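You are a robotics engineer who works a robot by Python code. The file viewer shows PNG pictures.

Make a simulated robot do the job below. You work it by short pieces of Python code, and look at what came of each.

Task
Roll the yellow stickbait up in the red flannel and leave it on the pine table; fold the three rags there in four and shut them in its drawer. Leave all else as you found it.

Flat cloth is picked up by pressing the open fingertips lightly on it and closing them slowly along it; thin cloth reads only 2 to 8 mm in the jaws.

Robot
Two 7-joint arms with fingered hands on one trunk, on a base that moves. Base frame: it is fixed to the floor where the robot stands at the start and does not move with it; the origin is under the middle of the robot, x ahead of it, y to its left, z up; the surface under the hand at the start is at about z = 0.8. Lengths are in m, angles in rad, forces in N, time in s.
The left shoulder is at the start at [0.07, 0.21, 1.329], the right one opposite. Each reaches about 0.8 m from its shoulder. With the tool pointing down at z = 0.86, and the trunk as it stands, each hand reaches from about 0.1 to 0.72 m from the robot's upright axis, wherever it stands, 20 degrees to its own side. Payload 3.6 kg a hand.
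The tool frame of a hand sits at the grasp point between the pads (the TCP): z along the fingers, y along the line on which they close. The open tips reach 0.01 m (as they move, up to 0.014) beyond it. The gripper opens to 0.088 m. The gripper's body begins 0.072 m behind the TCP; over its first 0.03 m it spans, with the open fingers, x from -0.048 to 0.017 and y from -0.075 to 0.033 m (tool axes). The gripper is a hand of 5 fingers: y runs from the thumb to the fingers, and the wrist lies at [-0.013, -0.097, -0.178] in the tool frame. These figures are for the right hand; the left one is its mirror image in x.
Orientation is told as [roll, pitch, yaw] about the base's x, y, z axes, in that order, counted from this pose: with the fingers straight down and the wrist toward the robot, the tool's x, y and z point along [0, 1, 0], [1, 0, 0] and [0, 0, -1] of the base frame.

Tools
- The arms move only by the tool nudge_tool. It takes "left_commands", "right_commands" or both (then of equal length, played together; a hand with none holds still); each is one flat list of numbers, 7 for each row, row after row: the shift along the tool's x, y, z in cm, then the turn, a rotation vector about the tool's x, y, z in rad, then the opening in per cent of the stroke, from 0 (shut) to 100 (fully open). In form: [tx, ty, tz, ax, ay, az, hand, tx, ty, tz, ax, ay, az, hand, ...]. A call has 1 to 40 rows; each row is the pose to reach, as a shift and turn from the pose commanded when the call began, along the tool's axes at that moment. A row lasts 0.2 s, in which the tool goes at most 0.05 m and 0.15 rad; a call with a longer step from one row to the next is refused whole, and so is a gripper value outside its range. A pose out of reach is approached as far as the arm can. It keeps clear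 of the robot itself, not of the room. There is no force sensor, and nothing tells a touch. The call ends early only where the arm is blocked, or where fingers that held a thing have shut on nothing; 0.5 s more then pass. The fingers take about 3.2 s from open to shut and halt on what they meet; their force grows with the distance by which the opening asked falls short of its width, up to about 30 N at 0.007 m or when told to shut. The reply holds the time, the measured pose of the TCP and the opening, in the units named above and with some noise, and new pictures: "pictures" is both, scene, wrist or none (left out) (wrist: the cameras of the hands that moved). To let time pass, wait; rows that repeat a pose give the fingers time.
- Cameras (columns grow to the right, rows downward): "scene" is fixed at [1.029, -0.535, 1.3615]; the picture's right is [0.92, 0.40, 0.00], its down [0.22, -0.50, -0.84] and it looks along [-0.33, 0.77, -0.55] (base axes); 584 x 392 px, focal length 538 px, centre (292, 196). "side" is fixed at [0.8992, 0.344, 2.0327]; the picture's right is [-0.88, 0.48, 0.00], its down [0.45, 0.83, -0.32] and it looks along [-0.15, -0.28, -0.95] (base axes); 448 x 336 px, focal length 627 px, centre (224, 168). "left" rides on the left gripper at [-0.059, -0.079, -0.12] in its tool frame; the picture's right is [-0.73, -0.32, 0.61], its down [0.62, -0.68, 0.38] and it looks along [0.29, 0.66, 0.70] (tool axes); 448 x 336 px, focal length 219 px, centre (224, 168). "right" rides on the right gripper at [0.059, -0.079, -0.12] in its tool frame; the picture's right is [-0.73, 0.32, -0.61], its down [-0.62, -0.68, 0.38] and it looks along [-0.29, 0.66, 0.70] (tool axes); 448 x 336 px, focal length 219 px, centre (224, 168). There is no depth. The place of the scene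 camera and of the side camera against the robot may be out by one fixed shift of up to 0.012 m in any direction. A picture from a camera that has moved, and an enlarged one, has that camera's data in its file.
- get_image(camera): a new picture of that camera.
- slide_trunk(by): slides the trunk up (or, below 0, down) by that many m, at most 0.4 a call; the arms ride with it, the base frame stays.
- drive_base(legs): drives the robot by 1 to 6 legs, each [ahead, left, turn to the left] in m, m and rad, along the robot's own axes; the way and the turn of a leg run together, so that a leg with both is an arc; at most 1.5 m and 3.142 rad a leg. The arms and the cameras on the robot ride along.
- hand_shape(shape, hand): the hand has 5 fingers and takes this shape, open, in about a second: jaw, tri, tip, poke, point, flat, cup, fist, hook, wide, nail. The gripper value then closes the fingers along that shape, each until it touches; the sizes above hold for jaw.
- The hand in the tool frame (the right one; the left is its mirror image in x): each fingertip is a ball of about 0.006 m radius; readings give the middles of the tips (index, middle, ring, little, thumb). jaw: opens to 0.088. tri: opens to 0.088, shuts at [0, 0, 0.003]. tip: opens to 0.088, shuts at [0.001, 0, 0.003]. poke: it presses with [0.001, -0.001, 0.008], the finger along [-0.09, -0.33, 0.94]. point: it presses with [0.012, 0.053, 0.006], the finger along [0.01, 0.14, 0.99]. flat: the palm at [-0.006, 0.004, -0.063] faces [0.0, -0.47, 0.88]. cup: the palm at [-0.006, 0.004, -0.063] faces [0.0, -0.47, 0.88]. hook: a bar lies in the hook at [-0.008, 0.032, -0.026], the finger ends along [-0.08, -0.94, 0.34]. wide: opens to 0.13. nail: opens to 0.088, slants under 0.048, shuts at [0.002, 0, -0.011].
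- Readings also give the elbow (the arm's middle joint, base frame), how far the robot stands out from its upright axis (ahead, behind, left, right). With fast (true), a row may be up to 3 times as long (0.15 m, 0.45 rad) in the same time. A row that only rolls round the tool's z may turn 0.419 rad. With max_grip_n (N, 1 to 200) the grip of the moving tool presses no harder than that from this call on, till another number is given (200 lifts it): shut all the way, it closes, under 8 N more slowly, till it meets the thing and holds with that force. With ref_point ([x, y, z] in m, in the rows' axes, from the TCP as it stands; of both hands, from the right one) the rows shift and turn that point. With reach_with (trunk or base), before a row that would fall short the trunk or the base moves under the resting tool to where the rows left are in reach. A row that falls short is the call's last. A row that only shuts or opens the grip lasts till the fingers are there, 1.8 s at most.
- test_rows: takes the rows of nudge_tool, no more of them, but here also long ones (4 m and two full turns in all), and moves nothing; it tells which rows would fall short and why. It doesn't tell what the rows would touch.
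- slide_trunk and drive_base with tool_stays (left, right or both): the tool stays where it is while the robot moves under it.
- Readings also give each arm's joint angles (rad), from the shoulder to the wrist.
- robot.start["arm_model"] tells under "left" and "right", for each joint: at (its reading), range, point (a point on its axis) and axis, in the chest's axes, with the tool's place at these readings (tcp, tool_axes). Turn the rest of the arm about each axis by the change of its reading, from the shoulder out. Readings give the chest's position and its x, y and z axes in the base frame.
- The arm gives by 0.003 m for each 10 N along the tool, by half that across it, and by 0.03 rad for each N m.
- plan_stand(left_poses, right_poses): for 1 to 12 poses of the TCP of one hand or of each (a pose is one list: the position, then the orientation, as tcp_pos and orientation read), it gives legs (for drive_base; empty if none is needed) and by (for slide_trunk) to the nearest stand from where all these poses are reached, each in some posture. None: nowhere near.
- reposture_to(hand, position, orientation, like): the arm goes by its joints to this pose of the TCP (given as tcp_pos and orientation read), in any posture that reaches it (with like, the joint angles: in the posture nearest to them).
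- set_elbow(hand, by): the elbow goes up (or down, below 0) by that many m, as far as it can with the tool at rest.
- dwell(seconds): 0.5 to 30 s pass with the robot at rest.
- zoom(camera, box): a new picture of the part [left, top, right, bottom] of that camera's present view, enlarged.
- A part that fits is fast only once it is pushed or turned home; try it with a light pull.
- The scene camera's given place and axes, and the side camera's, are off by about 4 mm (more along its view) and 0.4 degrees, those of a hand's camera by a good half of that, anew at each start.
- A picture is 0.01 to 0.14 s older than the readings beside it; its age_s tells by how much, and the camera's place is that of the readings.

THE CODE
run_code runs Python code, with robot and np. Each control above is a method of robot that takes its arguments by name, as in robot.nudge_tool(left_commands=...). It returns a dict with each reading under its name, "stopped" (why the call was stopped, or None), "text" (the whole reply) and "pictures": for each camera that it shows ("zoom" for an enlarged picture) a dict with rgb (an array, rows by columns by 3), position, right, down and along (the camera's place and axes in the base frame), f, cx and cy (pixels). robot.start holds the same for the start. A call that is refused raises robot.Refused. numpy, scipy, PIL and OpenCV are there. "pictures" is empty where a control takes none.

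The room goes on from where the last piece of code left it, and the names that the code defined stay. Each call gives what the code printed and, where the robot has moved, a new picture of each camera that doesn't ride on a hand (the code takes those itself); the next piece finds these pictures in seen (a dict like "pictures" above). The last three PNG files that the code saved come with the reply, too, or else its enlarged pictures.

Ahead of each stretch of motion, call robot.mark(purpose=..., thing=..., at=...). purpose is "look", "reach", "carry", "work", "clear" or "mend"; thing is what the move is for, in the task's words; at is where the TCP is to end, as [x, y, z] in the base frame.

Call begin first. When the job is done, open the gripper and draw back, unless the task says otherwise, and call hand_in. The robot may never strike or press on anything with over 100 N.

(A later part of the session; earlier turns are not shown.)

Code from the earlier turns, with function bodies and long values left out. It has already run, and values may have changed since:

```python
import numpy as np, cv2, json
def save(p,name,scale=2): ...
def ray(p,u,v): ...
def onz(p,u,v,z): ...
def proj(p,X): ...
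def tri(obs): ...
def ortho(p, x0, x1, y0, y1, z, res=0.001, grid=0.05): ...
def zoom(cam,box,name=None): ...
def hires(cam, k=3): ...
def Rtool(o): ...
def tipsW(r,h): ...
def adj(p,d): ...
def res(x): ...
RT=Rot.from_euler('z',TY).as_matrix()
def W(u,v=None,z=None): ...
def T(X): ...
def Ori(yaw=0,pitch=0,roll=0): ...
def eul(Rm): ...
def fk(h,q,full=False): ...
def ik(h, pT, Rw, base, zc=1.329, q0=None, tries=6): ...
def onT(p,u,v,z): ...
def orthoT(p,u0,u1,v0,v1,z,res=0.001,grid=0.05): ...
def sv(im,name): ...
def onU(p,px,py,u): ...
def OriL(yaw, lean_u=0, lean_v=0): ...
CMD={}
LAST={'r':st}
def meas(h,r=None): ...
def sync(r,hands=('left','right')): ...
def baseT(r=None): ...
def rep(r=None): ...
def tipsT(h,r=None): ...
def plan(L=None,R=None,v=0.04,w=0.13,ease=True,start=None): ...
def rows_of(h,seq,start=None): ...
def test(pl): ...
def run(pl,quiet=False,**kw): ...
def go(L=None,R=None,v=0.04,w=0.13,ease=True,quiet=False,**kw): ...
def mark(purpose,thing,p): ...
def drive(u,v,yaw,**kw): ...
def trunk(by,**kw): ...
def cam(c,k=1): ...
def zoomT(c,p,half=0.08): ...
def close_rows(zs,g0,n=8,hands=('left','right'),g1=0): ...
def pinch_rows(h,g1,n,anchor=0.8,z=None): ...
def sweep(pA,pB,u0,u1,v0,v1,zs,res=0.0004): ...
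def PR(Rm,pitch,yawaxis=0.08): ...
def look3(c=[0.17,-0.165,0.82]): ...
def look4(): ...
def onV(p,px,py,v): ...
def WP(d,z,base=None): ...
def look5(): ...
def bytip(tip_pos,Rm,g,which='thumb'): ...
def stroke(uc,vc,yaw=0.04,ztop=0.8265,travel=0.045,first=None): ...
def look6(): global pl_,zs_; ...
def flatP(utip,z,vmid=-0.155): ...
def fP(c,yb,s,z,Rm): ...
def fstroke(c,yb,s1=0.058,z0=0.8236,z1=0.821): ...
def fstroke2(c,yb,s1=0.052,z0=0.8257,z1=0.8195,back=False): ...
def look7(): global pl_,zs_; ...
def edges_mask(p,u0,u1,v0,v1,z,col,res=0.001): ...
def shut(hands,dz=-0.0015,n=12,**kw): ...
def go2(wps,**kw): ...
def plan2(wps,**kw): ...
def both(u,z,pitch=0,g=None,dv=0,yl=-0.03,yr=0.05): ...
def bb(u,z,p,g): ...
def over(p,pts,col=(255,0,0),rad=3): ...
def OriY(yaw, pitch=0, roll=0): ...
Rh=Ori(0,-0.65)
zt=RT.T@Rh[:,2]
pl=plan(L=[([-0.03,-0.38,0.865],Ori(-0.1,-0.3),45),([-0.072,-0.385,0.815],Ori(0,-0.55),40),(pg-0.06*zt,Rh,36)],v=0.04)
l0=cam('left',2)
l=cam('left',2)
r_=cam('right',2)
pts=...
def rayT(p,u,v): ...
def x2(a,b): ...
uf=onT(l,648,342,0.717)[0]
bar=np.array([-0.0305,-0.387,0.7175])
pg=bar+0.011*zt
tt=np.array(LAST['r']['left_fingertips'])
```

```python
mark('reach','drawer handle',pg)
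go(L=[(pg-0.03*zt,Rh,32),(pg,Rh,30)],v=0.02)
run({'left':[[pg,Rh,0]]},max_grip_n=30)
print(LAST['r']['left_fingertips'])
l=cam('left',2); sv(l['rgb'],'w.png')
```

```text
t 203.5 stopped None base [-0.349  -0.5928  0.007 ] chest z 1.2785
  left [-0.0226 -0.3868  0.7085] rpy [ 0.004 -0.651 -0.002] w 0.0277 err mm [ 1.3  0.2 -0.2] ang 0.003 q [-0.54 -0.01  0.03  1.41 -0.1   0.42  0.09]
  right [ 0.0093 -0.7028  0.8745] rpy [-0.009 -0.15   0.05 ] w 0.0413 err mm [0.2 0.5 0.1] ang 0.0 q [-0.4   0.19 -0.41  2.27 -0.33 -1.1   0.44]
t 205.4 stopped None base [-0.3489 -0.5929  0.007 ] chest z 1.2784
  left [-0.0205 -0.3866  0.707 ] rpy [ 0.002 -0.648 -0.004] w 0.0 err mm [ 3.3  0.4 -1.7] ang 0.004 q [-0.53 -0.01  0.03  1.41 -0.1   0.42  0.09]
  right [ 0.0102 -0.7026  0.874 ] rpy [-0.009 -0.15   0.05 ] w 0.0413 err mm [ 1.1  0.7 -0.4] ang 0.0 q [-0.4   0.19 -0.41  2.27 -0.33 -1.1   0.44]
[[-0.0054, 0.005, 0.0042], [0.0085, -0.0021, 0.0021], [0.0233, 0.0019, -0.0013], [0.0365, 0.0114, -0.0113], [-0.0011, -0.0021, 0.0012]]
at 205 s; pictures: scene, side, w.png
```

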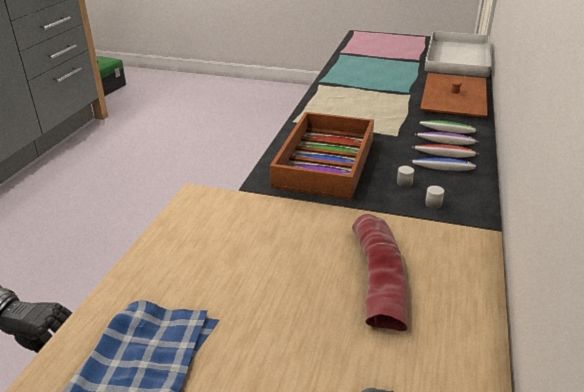

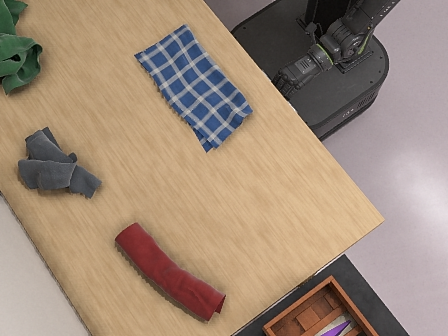

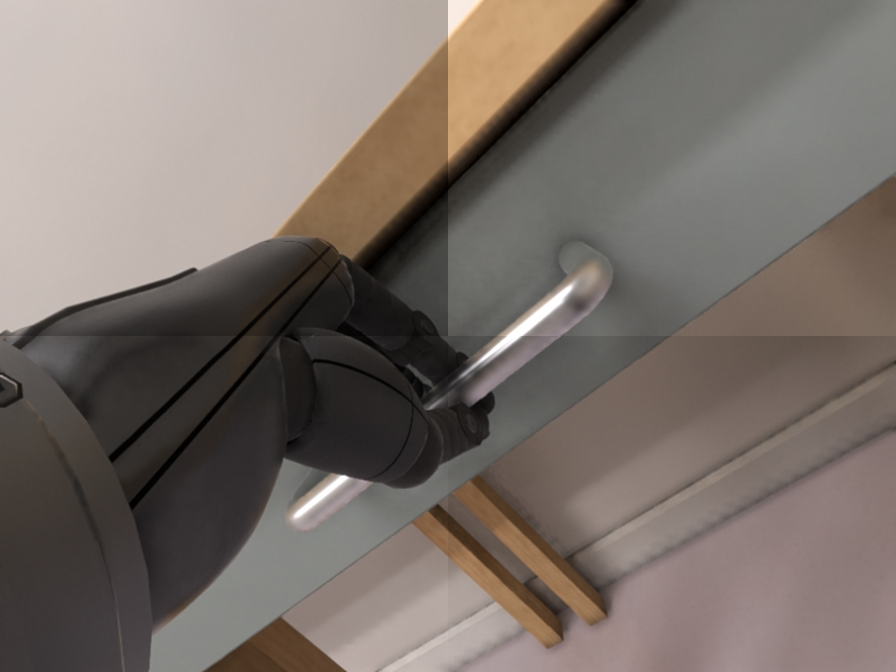

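```python
mark('work','drawer',pg+[-0.23,0,0])
p0=CMD['left'][0].copy()
r=run({'left':[[p0+[-d,0,0],Rh,0] for d in (0.003,0.008,0.015,0.024,0.035)]})
l=cam('left'); sv(l['rgb'],'w.png'); print(LAST['r']['left_fingertips'])
```

```text
t 206.9 stopped None base [-0.3489 -0.5929  0.007 ] chest z 1.2785
  left [-0.0518 -0.3869  0.7066] rpy [ 0.003 -0.648 -0.007] w 0.0 err mm [ 7.   0.1 -2.1] ang 0.006 q [-0.61 -0.01  0.03  1.43 -0.1   0.47  0.09]
  right [ 0.0106 -0.7029  0.8739] rpy [-0.009 -0.148  0.05 ] w 0.0413 err mm [ 1.5  0.4 -0.5] ang 0.002 q [-0.4   0.19 -0.41  2.28 -0.33 -1.1   0.44]
[[-0.0056, 0.0051, 0.004], [0.0097, -0.0029, 0.0006], [0.0231, 0.0021, 0.0007], [0.0355, 0.0097, -0.01], [0.0003, -0.0025, 0.0008]]
at 207 s; pictures: scene, side, w.png
```

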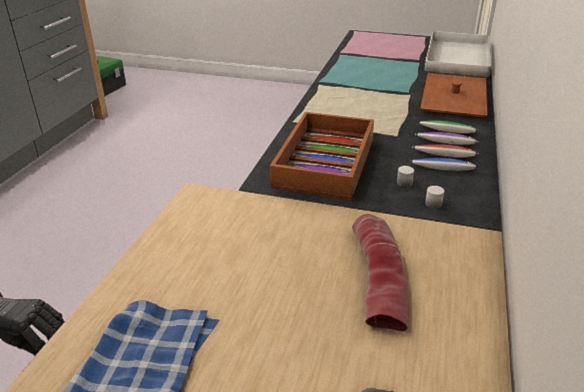

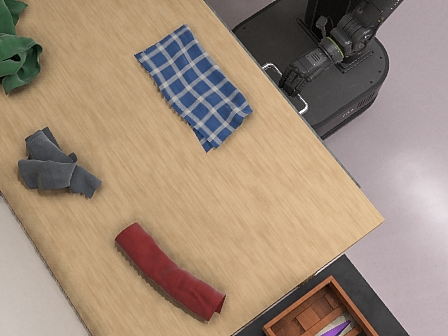

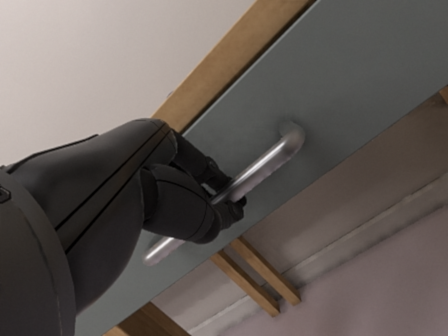

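```python
pl=plan(L=[(p0+[-0.205,0,0],Rh,0)],v=0.016); test(pl)
r=run(pl)
l=cam('left'); r_=cam('right'); sv(np.hstack([l['rgb'],r_['rgb']]),'w.png'); print(LAST['r']['left_fingertips'])
D=cam('side',2); sv(D['rgb'],'d.png')
```

```text
13 rows: every row is in reach
left fingertips at the last pose, as now bent (base frame): [[0.308, -0.197, 0.708], [0.298, -0.183, 0.706], [0.299, -0.17, 0.709], [0.298, -0.158, 0.722], [0.3, -0.193, 0.706]]
t 210.0 stopped None base [-0.3489 -0.5929  0.007 ] chest z 1.2785
  left [-0.2209 -0.3871  0.7068] rpy [ 0.003 -0.649 -0.007] w 0.0 err mm [ 7.9 -0.1 -1.9] ang 0.006 q [-0.9  -0.02  0.05  1.34 -0.08  0.86  0.06]
  right [ 0.0106 -0.7029  0.8738] rpy [-0.009 -0.148  0.05 ] w 0.0413 err mm [ 1.5  0.4 -0.6] ang 0.002 q [-0.4   0.19 -0.41  2.27 -0.33 -1.1   0.44]
[[-0.0056, 0.0051, 0.004], [0.0097, -0.0029, 0.0006], [0.0231, 0.0021, 0.0007], [0.0355, 0.0097, -0.01], [0.0003, -0.0025, 0.0008]]
at 210 s; pictures: scene, side, w.png, d.png
```

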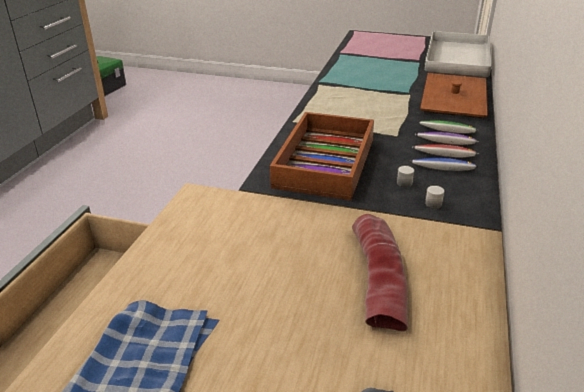

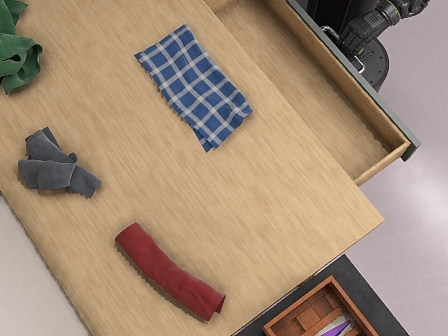

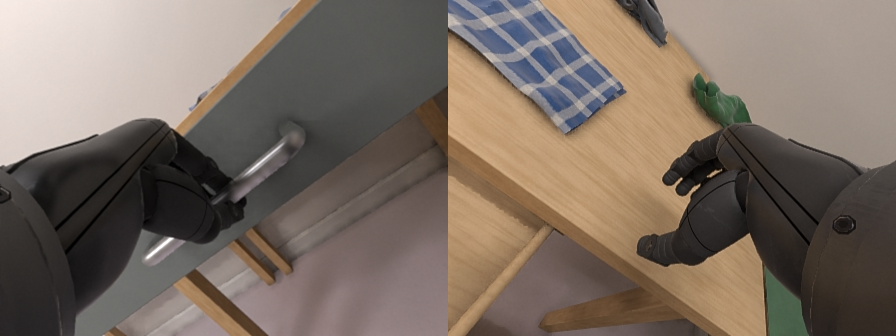

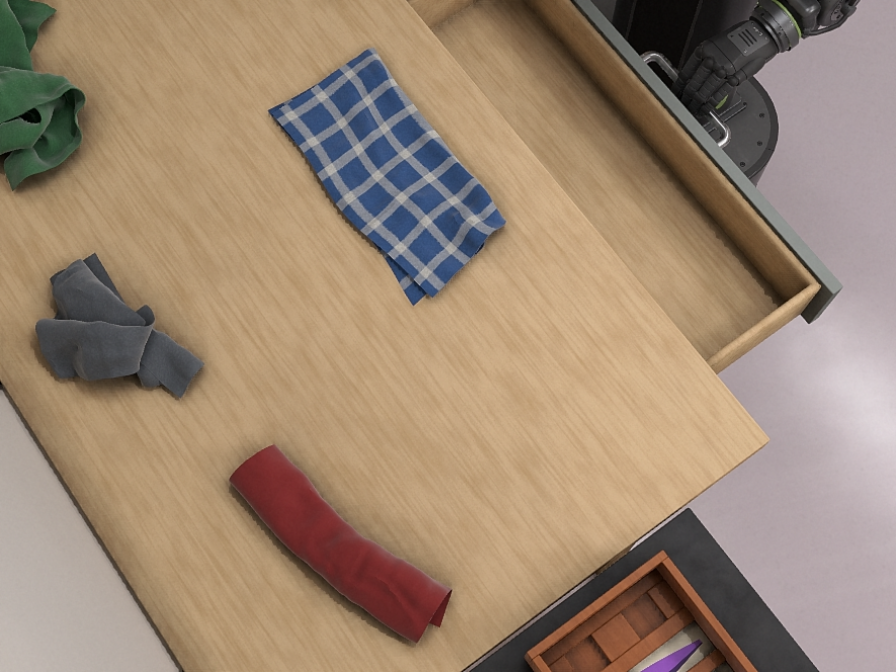

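```python
S=cam('scene',2)
for nm,a,b in [('top inner corner',(810,286),(186,428)),('floor corner',(781,303),(194,494))]:
    x=tri([(D,*a),(S,*b)]); print(nm,T(x[0]) if isinstance(x,tuple) else T(x))
pl=plan(L=[(p0+[-0.25,0,0],Rh,0)],v=0.011); test(pl)
r=run(pl)
S=cam('scene',2); D=cam('side',2); sv(D['rgb'],'d.png'); sv(S['rgb'],'s.png')
```

```text
top inner corner [-0.1538 -0.105   0.765 ]
floor corner [-0.1491 -0.1192  0.6948]
6 rows: every row is in reach
left fingertips at the last pose, as now bent (base frame): [[0.263, -0.203, 0.708], [0.253, -0.189, 0.706], [0.255, -0.175, 0.709], [0.254, -0.164, 0.722], [0.255, -0.199, 0.706]]
t 211.7 stopped None base [-0.3489 -0.5929  0.007 ] chest z 1.2785
  left [-0.2665 -0.3872  0.7067] rpy [ 0.002 -0.649 -0.006] w 0.0 err mm [ 7.4 -0.2 -2. ] ang 0.005 q [-0.95 -0.02  0.05  1.26 -0.08  0.99  0.06]
  right [ 0.0104 -0.703   0.8739] rpy [-0.009 -0.148  0.05 ] w 0.0413 err mm [ 1.4  0.3 -0.5] ang 0.002 q [-0.4   0.19 -0.41  2.27 -0.33 -1.1   0.44]
at 212 s; pictures: scene, side, d.png, s.png
```

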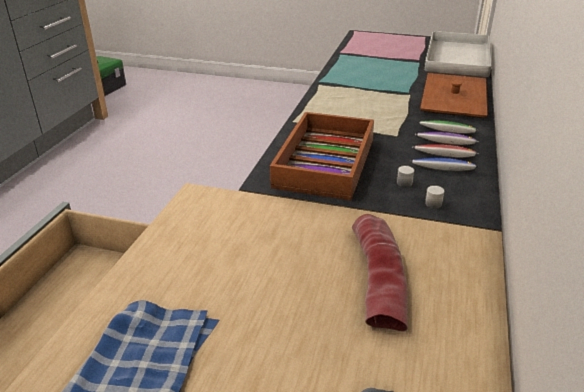

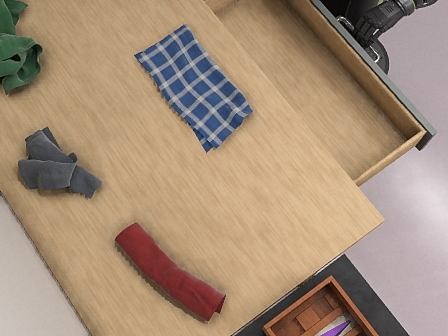

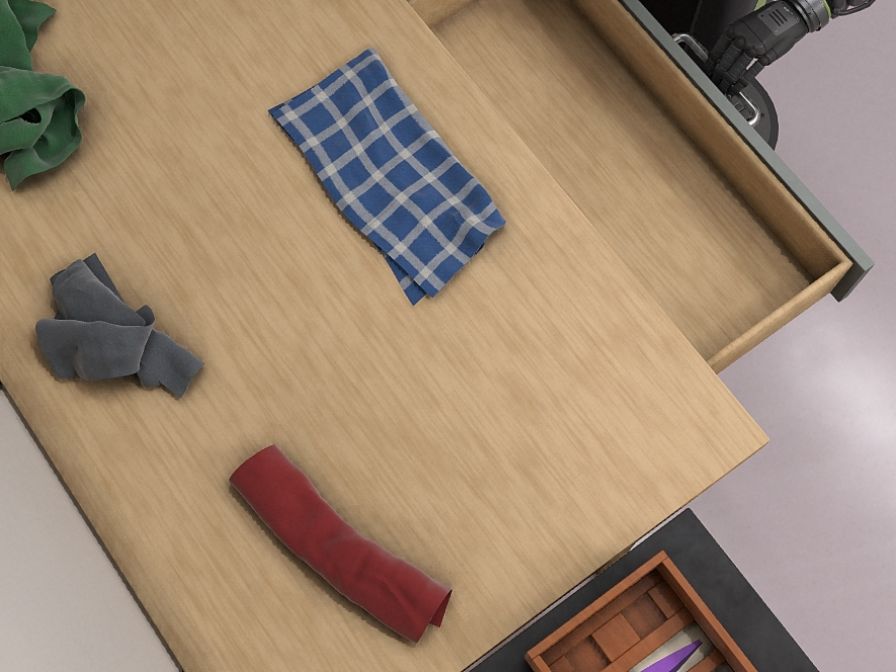

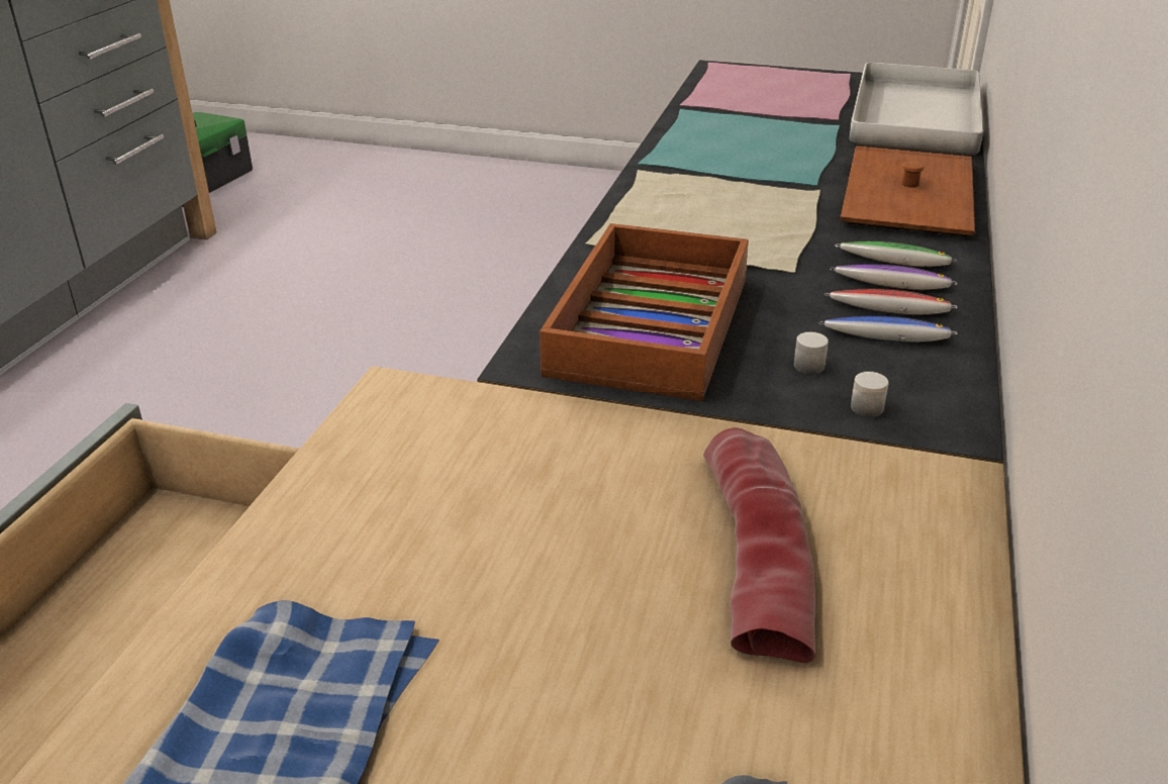

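```python
def triT(*a):
    x=tri(list(a)); return (T(x[0]),x[1]) if isinstance(x,tuple) else T(x)
print('top inner corner',triT((D,841,265),(S,136,425)))
print('floor corner',triT((D,812,282),(S,153,487)))
print('front panel top outer',triT((D,873,266),(S,125,404)))
r_=cam('right',2)
for z in (0.685,0.69,0.695):
    print(z,'floor left',onT(D,812,282,z),onT(S,153,487,z),'right floor edge',onT(D,436,27,z),onT(D,465,7,z))
print('right wall top',onT(D,412,3,0.764))
sv(r_['rgb'],'w.png')
sv(orthoT(D,-0.3,0.3,-0.75,0.0,0.80,res=0.0007),'o.png')
```

```text
top inner corner (array([-0.2052, -0.1066,  0.7581]), [array([ 0.3, -0.6]), array([0.8, 0.3])])
floor corner (array([-0.1961, -0.1186,  0.6927]), [array([-0.4,  0.6]), array([-0.8, -0.2])])
front panel top outer (array([-0.2305, -0.0851,  0.7641]), [array([ 0.8, -1.4]), array([1.7, 0.6])])
0.685 floor left [-0.2006 -0.12    0.685 ] [-0.2026 -0.1106  0.685 ] right floor edge [-0.0473 -0.6482  0.685 ] [-0.0933 -0.6504  0.685 ]
0.69 floor left [-0.1983 -0.1193  0.69  ] [-0.1977 -0.1158  0.69  ] right floor edge [-0.0455 -0.6455  0.69  ] [-0.0913 -0.6477  0.69  ]
0.695 floor left [-0.1959 -0.1186  0.695 ] [-0.1928 -0.1211  0.695 ] right floor edge [-0.0437 -0.6428  0.695 ] [-0.0893 -0.6451  0.695 ]
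right wall top [-0.0147 -0.649   0.764 ]
at 212 s; pictures: w.png, o.png
```

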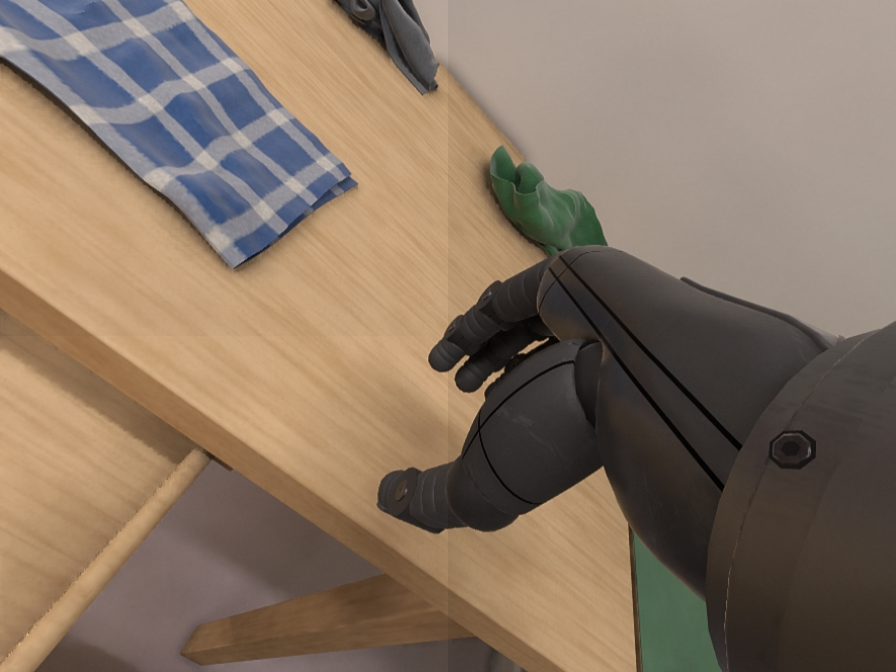

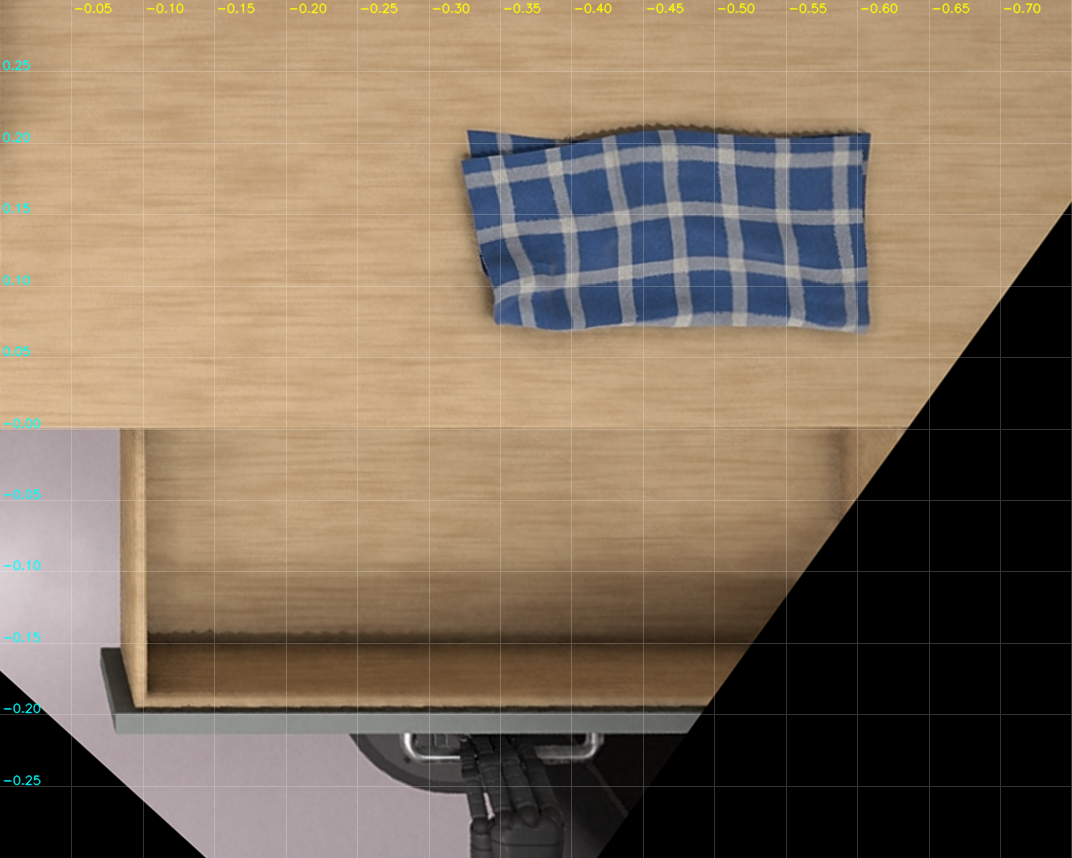

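```python
pm=meas('left')[0]
YL=-np.pi/2+0.03
RL=OriY(YL)
st={'left':[pm,Rh,30],'right':CMD['right']}
wp=[(pm-0.045*zt,Rh,32),(np.array([-0.27,-0.37,0.80]),OriY(-0.1,-0.45),38),(np.array([-0.13,-0.38,0.86]),OriY(-0.6,-0.15),55),(np.array([0.06,-0.44,0.875]),OriY(-1.25,0),72),(np.array([0.13,-0.465,0.835]),RL,78)]
pl=plan(L=wp,start=st,v=0.042)
pl['left']=[[pm,Rh,30]]+pl['left']
test(pl)
```

```text
18 rows: left hand would fall short: row 13, 14, 15 (row 13: joint 3, 5 at its end (1 is at the shoulder); short by 0.02 m and 0.07 rad; another posture of the arm reaches the last pose; with reach_with the robot looks for a place from which the rows are in reach)
left fingertips at the last pose, as now bent (base frame): [[0.662, -0.23, 0.832], [0.676, -0.22, 0.834], [0.689, -0.223, 0.835], [0.703, -0.229, 0.845], [0.666, -0.223, 0.834]]
at 212 s; pictures: scene, side
```

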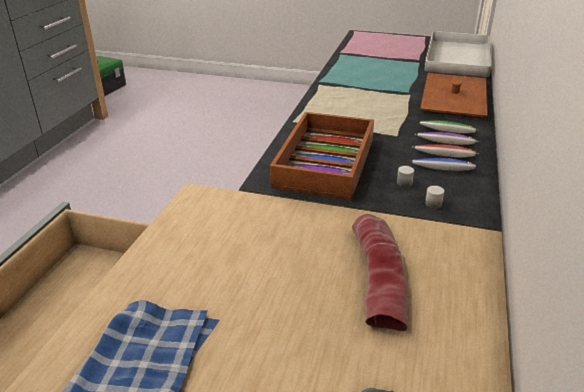

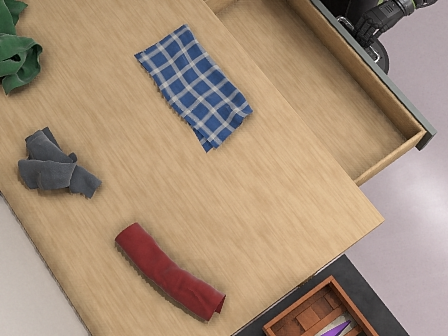

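```python
cands={
'late':[(pm-0.045*zt,Rh,32),(np.array([-0.27,-0.38,0.80]),OriY(0,-0.55),38),(np.array([-0.13,-0.385,0.86]),OriY(0,-0.3),50),(np.array([0.0,-0.40,0.885]),OriY(-0.35,-0.05),62),(np.array([0.10,-0.45,0.875]),OriY(-1.2,0),74),(np.array([0.13,-0.465,0.835]),RL,78)],
'mid':[(pm-0.045*zt,Rh,32),(np.array([-0.27,-0.38,0.80]),OriY(0,-0.45),38),(np.array([-0.13,-0.385,0.86]),OriY(-0.1,-0.1),50),(np.array([0.0,-0.41,0.885]),OriY(-0.6,0),62),(np.array([0.10,-0.45,0.87]),OriY(-1.3,0),74),(np.array([0.13,-0.465,0.835]),RL,78)],
'early':[(pm-0.045*zt,Rh,32),(np.array([-0.27,-0.37,0.80]),OriY(-0.3,-0.55),38),(np.array([-0.13,-0.38,0.86]),OriY(-1.0,-0.4),55),(np.array([0.06,-0.44,0.875]),OriY(-1.45,-0.1),72),(np.array([0.13,-0.465,0.835]),RL,78)]}
PL={}
for k,wp in cands.items():
    pl=plan(L=wp,start=st,v=0.042); pl['left']=[[pm,Rh,30]]+pl['left']; PL[k]=pl; print(k); test(pl)
```

```text
late
22 rows: left hand would fall short: row 11, 12, 13, 14, 15, 16, 17, 18, 19 (row 11: joint 3, 5 at its end (1 is at the shoulder); short by 0.003 m and 0.017 rad; another posture of the arm reaches the last pose; with reach_with the robot looks for a place from which the rows are in reach)
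left fingertips at the last pose, as now bent (base frame): [[0.662, -0.23, 0.832], [0.676, -0.22, 0.834], [0.689, -0.223, 0.835], [0.703, -0.229, 0.845], [0.666, -0.223, 0.834]]
mid
20 rows: left hand would fall short: row 11, 12, 13, 14, 15, 16, 17, 18 (row 11: joint 3, 5 at its end (1 is at the shoulder); short by 0.024 m and 0.087 rad; another posture of the arm reaches the last pose; with reach_with the robot looks for a place from which the rows are in reach)
left fingertips at the last pose, as now bent (base frame): [[0.662, -0.23, 0.832], [0.676, -0.22, 0.834], [0.689, -0.223, 0.835], [0.703, -0.229, 0.845], [0.666, -0.223, 0.834]]
early
19 rows: every row is in reach
left fingertips at the last pose, as now bent (base frame): [[0.662, -0.23, 0.832], [0.676, -0.22, 0.834], [0.689, -0.223, 0.835], [0.703, -0.229, 0.845], [0.666, -0.223, 0.834]]
at 212 s; pictures: scene, side
```

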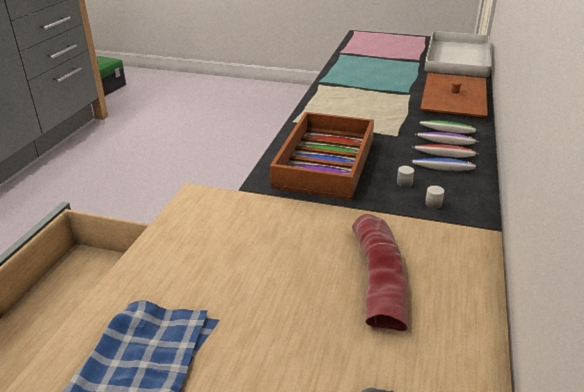

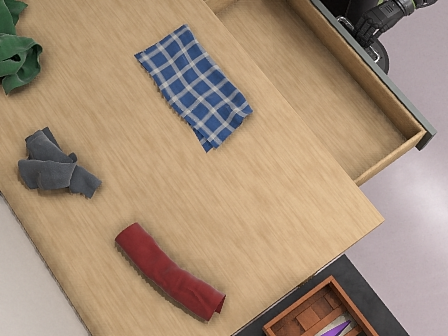

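```python
def tq(pl):
    n=len(next(iter(pl.values()))); idx=np.unique(np.linspace(0,n-1,min(n,40)).round().astype(int))
    r=robot.test_rows(**{h+'_commands':rows_of(h,[s[i] for i in idx]) for h,s in pl.items()}); return n,r['text'].split('\n')[0][:230]
for y1 in (0.0,0.15,0.3,-0.15):
  for p1 in (-0.5,-0.2):
    wp=[(pm-0.045*zt,Rh,32),(np.array([-0.27,-0.385,0.80]),OriY(y1*0.6,p1),38),(np.array([-0.13,-0.39,0.86]),OriY(y1,p1+0.25),50),(np.array([0.0,-0.41,0.885]),OriY(-0.35,0),62),(np.array([0.10,-0.45,0.875]),OriY(-1.2,0),74),(np.array([0.13,-0.465,0.835]),RL,78)]
    pl=plan(L=wp,start=st,v=0.042); pl['left']=[[pm,Rh,30]]+pl['left']; PL[(y1,p1)]=pl; print(y1,p1,tq(pl))
```

```text
0.0 -0.5 (22, 'left hand would fall short: row 11, 12, 13, 14, 15, 16, 17, 18, 19, 20 (row 11: joint 5 at its end (1 is at the shoulder); short by 0.035 m and 0.105 rad; another posture of the arm reaches the last pose; with reach_with the robot')
0.0 -0.2 (24, 'left hand would fall short: row 11, 12, 13, 14, 15, 16, 17, 18, 19, 20, 21, 22, 23, 24 (row 11: joint 4, 5 at its end (1 is at the shoulder); short by 0.016 m and 0.035 rad; another posture of the arm reaches the last pose; with r')
0.15 -0.5 (23, 'left hand would fall short: row 12, 13, 14, 15, 16, 17, 18, 19, 20, 21 (row 12: joint 5 at its end (1 is at the shoulder); short by 0.028 m and 0.122 rad; another posture of the arm reaches the last pose; with reach_with the robot')
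0.15 -0.2 (25, 'left hand would fall short: row 12, 13, 14, 15, 16, 17, 18, 19, 20, 21, 22, 23, 24, 25 (row 12: joint 4, 5 at its end (1 is at the shoulder); short by 0.035 m and 0.105 rad; another posture of the arm reaches the last pose; with r')
0.3 -0.5 (24, "left hand would fall short: row 4, 5, 6, 7, 8, 9, 10, 12, 13, 14, 15, 16, 17, 18, 19, 20, 21, 22 (row 4: the arm would meet the robot's body; short by 0.006 m and 0.017 rad; another posture of the arm reaches the last pose; with r")
0.3 -0.2 (26, 'left hand would fall short: row 12, 13, 14, 15, 16, 17, 18, 19, 20, 21, 22, 23, 24, 25, 26 (row 12: joint 4, 5 at its end (1 is at the shoulder); short by 0.014 m and 0.052 rad; another posture of the arm reaches the last pose; wi')
-0.15 -0.5 (22, 'left hand would fall short: row 11, 12, 13, 14, 15, 16, 17, 18, 19, 20 (row 11: joint 3, 5 at its end (1 is at the shoulder); short by 0.021 m and 0.052 rad; another posture of the arm reaches the last pose; with reach_with the ro')
-0.15 -0.2 (24, 'left hand would fall short: row 12, 13, 14, 15, 16, 17, 18, 19, 20, 21, 22, 23, 24 (row 12: joint 3, 4, 5 at its end (1 is at the shoulder); short by 0.045 m and 0.052 rad; another posture of the arm reaches the last pose; with re')
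at 212 s; pictures: scene, side
```

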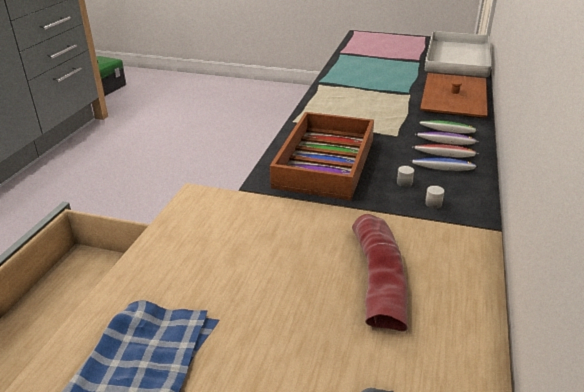

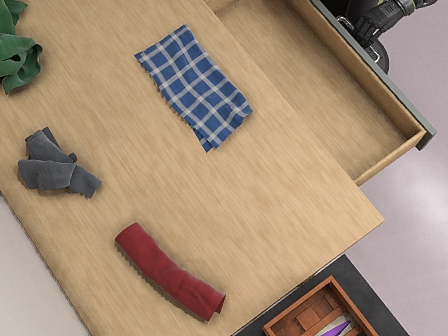

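```python
def chainT(h,q,r=None):
    r=r or LAST['r']; Rc=np.array(r['chest axes']).T; oc=np.array(r['chest position'])
    t,Rt,pts,_=fk(h,q,True); return T(oc+Rc@t),Rc@Rt,T(oc+pts@Rc.T)
def repose(h,pT,Rw,like):
    r=robot.reposture_to(hand=h,position=[float(a) for a in W(np.array(pT,float))],orientation=[float(a) for a in eul(Rw)],like=[float(a) for a in like])
    LAST['r']=r
    if r['stopped']: print('STOPPED',r['text']); sync(r,[h])
    else: CMD[h]=[np.array(pT,float),Rw,CMD[h][2]]
    rep(r); return r
mark('clear','drawer handle',[-0.27,-0.38,0.85])
wp=[(pm-0.045*zt,Rh,32),(np.array([-0.285,-0.385,0.80]),OriY(0,-0.55),45),(np.array([-0.24,-0.385,0.855]),OriY(0,-0.45),70)]
pl=plan(L=wp,start=st,v=0.04); pl['left']=[[pm,Rh,30]]+pl['left']; print(tq(pl))
run(pl)
qa=np.array(LAST['r']['left_joint angles'])
b=baseT(); e=ik('left',[0.13,-0.465,0.86],RL,b,1.2785,q0=[0.97,0.58,-1.65,1.24,1.92,-0.69,-1.28],tries=1); print(e)
for s in np.linspace(0,1,9):
    p,Rm,pts=chainT('left',qa+(e[1]-qa)*s); print(np.round(p,3),np.round(eul(Rm),2),np.round(pts[3],2))
```

```text
(10, 'every row is in reach')
t 214.3 stopped None base [-0.349  -0.5928  0.007 ] chest z 1.2781
  left [-0.2398 -0.3844  0.8547] rpy [-0.005 -0.45   0.003] w 0.0637 err mm [ 0.2  0.6 -0.3] ang 0.005 q [-1.11  0.87 -0.7   2.18  1.42  1.06 -1.09]
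  right [ 0.0087 -0.7024  0.8747] rpy [-0.01  -0.152  0.05 ] w 0.0413 err mm [-0.4  1.   0.3] ang 0.002 q [-0.4   0.19 -0.41  2.27 -0.33 -1.1   0.44]
(np.float64(0.0), array([ 0.92,  0.73, -1.38,  1.47,  1.7 , -0.88, -1.08]), 0.53, array([-0.08, -0.2 ,  1.13]))
[-0.242 -0.385  0.855] [-0.   -0.45  0.13] [-0.47 -0.16  1.16]
[-0.2   -0.432  0.821] [-0.09 -0.46 -0.05] [-0.44 -0.16  1.12]
[-0.158 -0.474  0.796] [-0.13 -0.48 -0.25] [-0.4  -0.17  1.08]
[-0.115 -0.506  0.78 ] [-0.14 -0.49 -0.48] [-0.35 -0.17  1.06]
[-0.072 -0.526  0.772] [-0.11 -0.46 -0.71] [-0.29 -0.18  1.05]
[-0.026 -0.531  0.773] [-0.06 -0.4  -0.94] [-0.24 -0.18  1.05]
[ 0.022 -0.521  0.786] [-0.02 -0.3  -1.14] [-0.18 -0.19  1.06]
[ 0.073 -0.498  0.813] [ 0.   -0.16 -1.3 ] [-0.13 -0.19  1.09]
[ 0.123 -0.463  0.859] [ 0.   -0.   -1.42] [-0.09 -0.2   1.13]
at 214 s; pictures: scene, side
```

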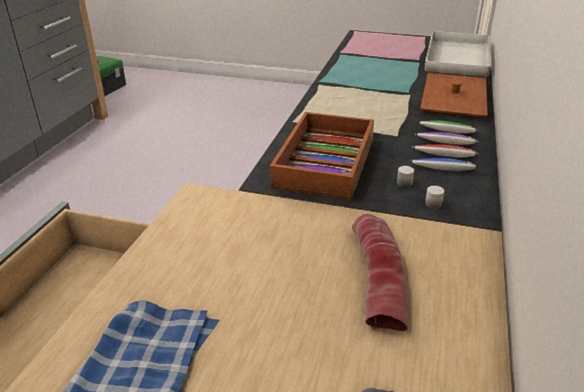

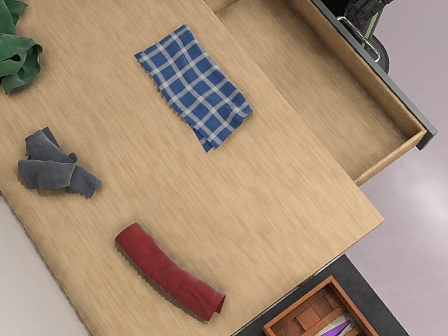

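```python
qb=e[1]
for lift in (1.0,1.3):
    wp=[]
    for s in np.linspace(0,1,7)[1:]:
        p,Rm,pts=chainT('left',qa+(qb-qa)*s); 
        p=p.copy(); p[2]=0.858+0.02*lift*np.sin(np.pi*s); p[0]+=0.006*s
        wp.append((p,Rm,70+8*s))
    wp[-1]=(np.array([0.13,-0.465,0.845]),RL,78)
    pl=plan(L=wp,v=0.04); PL[lift]=pl; print(tq(pl))
    pl2=plan(L=wp+[(np.array([0.13,-0.465,0.96]),RL,78),(np.array([0.1,-0.40,0.92]),OriY(0.1,0),78)],v=0.045); print('  back to yaw0',tq(pl2))
pl=plan(L=[(np.array([-0.1,-0.41,0.875]),OriY(-0.9,-0.35),74),(np.array([0.06,-0.45,0.875]),OriY(-1.42,-0.1),76),(np.array([0.13,-0.465,0.845]),RL,78)]); print(tq(pl)); PL['e']=pl
pl2=plan(L=[(np.array([-0.1,-0.41,0.875]),OriY(-0.9,-0.35),74),(np.array([0.06,-0.45,0.875]),OriY(-1.42,-0.1),76),(np.array([0.13,-0.465,0.845]),RL,78),(np.array([0.1,-0.40,0.92]),OriY(0.1,0),78)]); print(tq(pl2))
```

```text
(16, 'every row is in reach')
  back to yaw0 (37, 'every row is in reach')
(16, 'every row is in reach')
  back to yaw0 (37, 'every row is in reach')
(15, 'every row is in reach')
(28, 'every row is in reach')
at 214 s; pictures: scene, side
```

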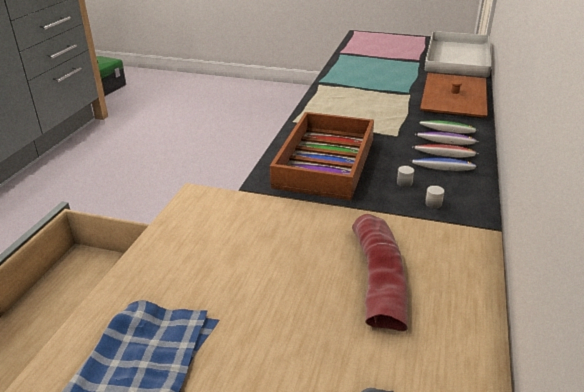

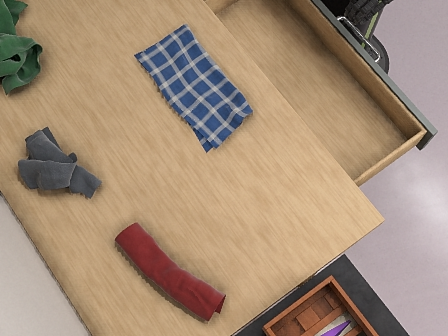

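```python
mark('reach','blue rag',[0.13,-0.465,0.809])
pl=plan(L=[(np.array([-0.1,-0.41,0.875]),OriY(-0.9,-0.35),74),(np.array([0.06,-0.45,0.87]),OriY(-1.42,-0.1),78),(np.array([0.125,-0.464,0.84]),RL,78),(np.array([0.13,-0.465,0.818]),RL,78)],v=[0.04,0.04,0.035,0.015]); print(tq(pl))
run(pl)
print(tipsT('left'))
D=cam('side',2); S=cam('scene',2); l=cam('left'); r_=cam('right')
sv(orthoT(D,-0.05,0.3,-0.7,-0.25,0.80,res=0.0006),'o.png'); sv(np.hstack([l['rgb'],r_['rgb']]),'w.png')
```

```text
(17, 'every row is in reach')
t 219.4 stopped None base [-0.349  -0.5928  0.007 ] chest z 1.2783
  left [ 0.1313 -0.4642  0.8181] rpy [ 0.     0.    -1.541] w 0.0713 err mm [1.3 0.8 0.1] ang 0.0 q [ 1.29  0.6  -2.11  1.34  2.39 -0.52 -1.45]
  right [ 0.01   -0.7025  0.8742] rpy [-0.009 -0.15   0.05 ] w 0.0413 err mm [ 0.9  0.8 -0.2] ang 0.0 q [-0.4   0.19 -0.41  2.28 -0.33 -1.1   0.44]
[[ 0.1283 -0.5039  0.8144]
 [ 0.1427 -0.5039  0.8154]
 [ 0.1551 -0.5039  0.8188]
 [ 0.1681 -0.5042  0.8301]
 [ 0.1301 -0.4228  0.8155]]
at 219 s; pictures: scene, side, o.png, w.png
```

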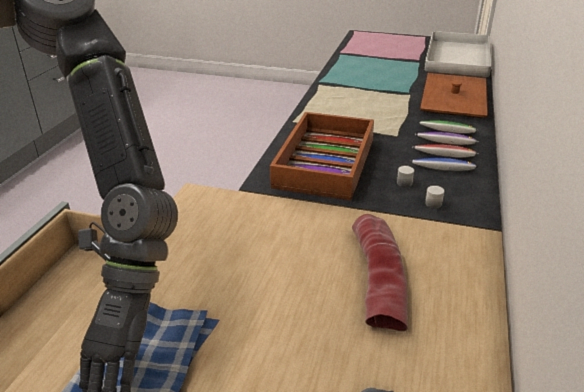

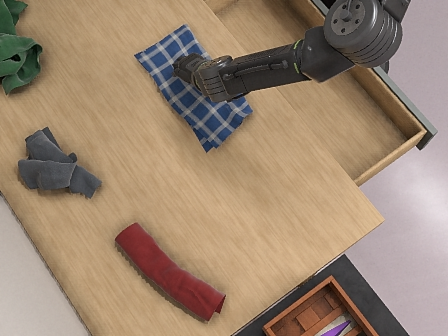

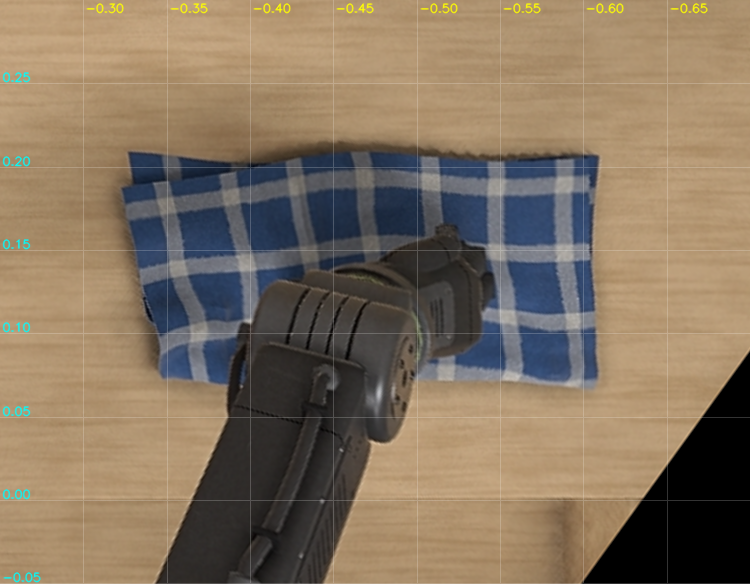

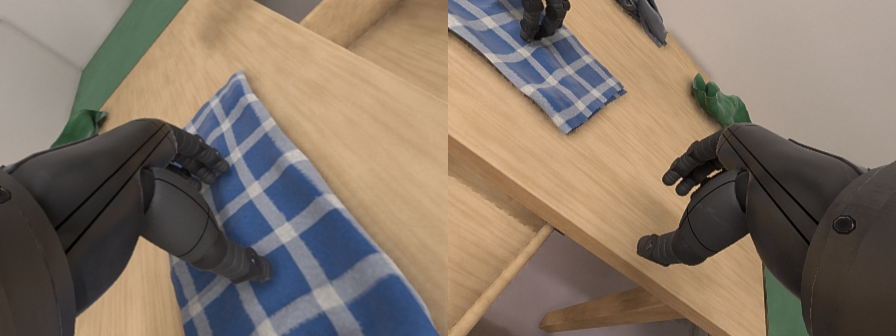

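```python
mark('work','blue rag',[0.13,-0.465,0.809])
P=np.array([0.13,-0.465,0.8095])
run({'left':[[P+[0,0,0.003],RL,78],[P,RL,78]]},max_grip_n=20)
print(tipsT('left'))
run({'left':[[P,RL,g] for g in (72,66,60,54,48,42)]})
print(tipsT('left'))
D=cam('side',2); l=cam('left',2); r_=zoomT('right',[0.13,-0.55,0.8],0.09)
sv(orthoT(D,-0.05,0.3,-0.7,-0.25,0.80,res=0.0006),'o.png'); sv(l['rgb'],'w.png'); sv(r_['rgb'],'r.png')
```

```text
t 220.4 stopped None base [-0.349  -0.5928  0.007 ] chest z 1.2781
  left [ 0.131  -0.4649  0.8113] rpy [ 0.    -0.002 -1.541] w 0.068 err mm [1.  0.1 1.8] ang 0.002 q [ 1.25  0.6  -2.05  1.31  2.34 -0.54 -1.44]
  right [ 0.0097 -0.7026  0.8743] rpy [-0.009 -0.15   0.05 ] w 0.0413 err mm [ 0.6  0.7 -0.1] ang 0.0 q [-0.4   0.19 -0.41  2.28 -0.33 -1.1   0.44]
[[ 0.1268 -0.501   0.8074]
 [ 0.1402 -0.5019  0.808 ]
 [ 0.1552 -0.5003  0.8124]
 [ 0.1684 -0.5008  0.8222]
 [ 0.1291 -0.4286  0.8073]]
t 224.1 stopped None base [-0.349  -0.5928  0.007 ] chest z 1.278
  left [ 0.131  -0.4651  0.8104] rpy [ 0.    -0.002 -1.541] w 0.0224 err mm [ 1.  -0.1  0.9] ang 0.002 q [ 1.25  0.6  -2.05  1.31  2.34 -0.53 -1.44]
  right [ 0.0098 -0.7026  0.8744] rpy [-0.009 -0.15   0.05 ] w 0.0413 err mm [0.7 0.7 0. ] ang 0.0 q [-0.4   0.19 -0.41  2.28 -0.33 -1.1   0.44]
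[[ 0.1264 -0.4814  0.8083]
 [ 0.1399 -0.4828  0.8085]
 [ 0.1541 -0.4796  0.8102]
 [ 0.1674 -0.4812  0.8201]
 [ 0.129  -0.4585  0.8103]]
at 224 s; pictures: scene, side, o.png, w.png, r.png
```

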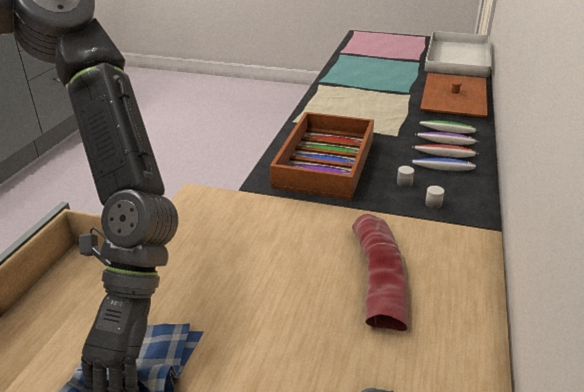

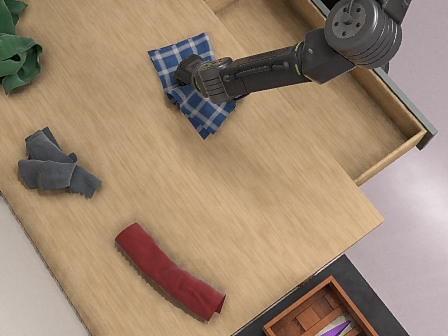

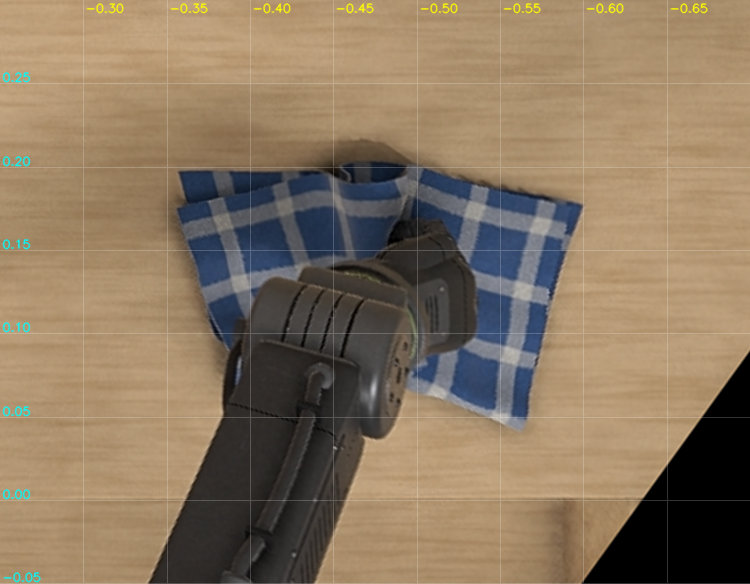

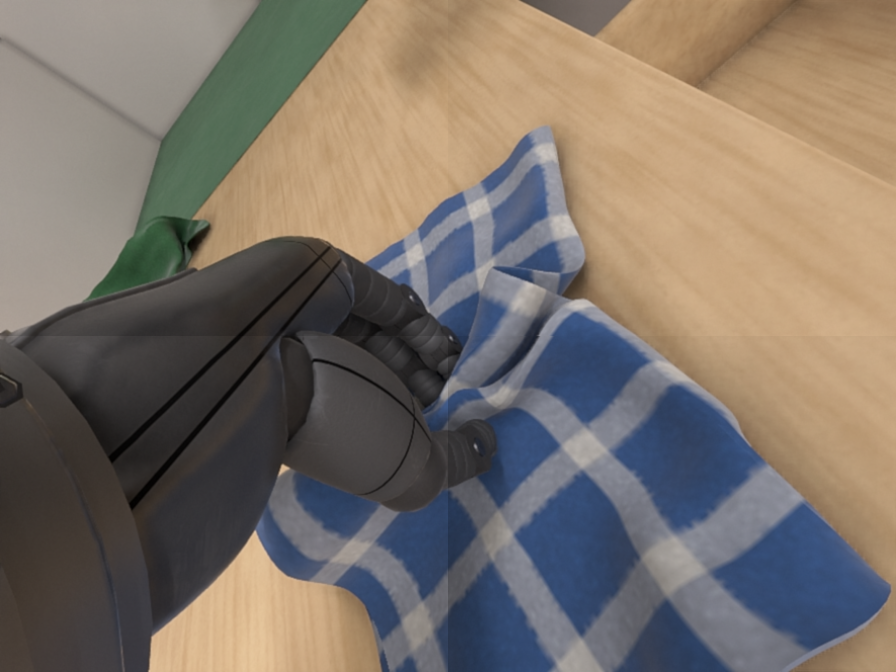

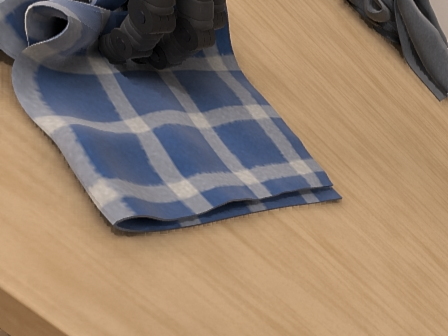

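```python
run({'left':[[P,RL,0]]})
print(LAST['r']['left_fingertips'])
mark('work','blue rag',[0.1,-0.465,0.96])
go(L=[(P+[0,0,0.02],RL,0),(np.array([0.125,-0.465,0.90]),RL,0),(np.array([0.11,-0.465,0.962]),RL,0)],v=[0.008,0.018,0.02])
S=cam('scene',2); l=cam('left',2); r_=cam('right',2)
sv(S['rgb'],'s.png'); sv(np.hstack([l['rgb'],r_['rgb']]),'w.png')
```

```text
t 225.4 stopped None base [-0.349  -0.5928  0.007 ] chest z 1.278
  left [ 0.131  -0.465   0.8105] rpy [ 0.    -0.002 -1.541] w 0.0132 err mm [ 1. -0.  1.] ang 0.002 q [ 1.25  0.6  -2.05  1.31  2.34 -0.53 -1.44]
  right [ 0.0099 -0.7026  0.8743] rpy [-0.009 -0.15   0.05 ] w 0.0413 err mm [ 0.8  0.7 -0.1] ang 0.0 q [-0.4   0.19 -0.41  2.28 -0.33 -1.1   0.44]
[[-0.0047, 0.0125, 0.0016], [0.0094, 0.0121, 0.0022], [0.0231, 0.0099, 0.0018], [0.0365, 0.0123, -0.0099], [-0.0015, -0.0012, -0.0007]]
t 228.3 stopped None base [-0.349  -0.5928  0.007 ] chest z 1.2796
  left [ 0.1115 -0.4642  0.962 ] rpy [ 0.002  0.    -1.541] w 0.0086 err mm [1.5 0.8 0. ] ang 0.002 q [ 1.68  0.79 -2.17  1.77  2.18 -0.58 -1.04]
  right [ 0.0099 -0.7024  0.8742] rpy [-0.009 -0.15   0.05 ] w 0.0413 err mm [ 0.8  0.9 -0.2] ang 0.0 q [-0.4   0.19 -0.41  2.27 -0.33 -1.1   0.44]
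at 228 s; pictures: scene, side, s.png, w.png
```

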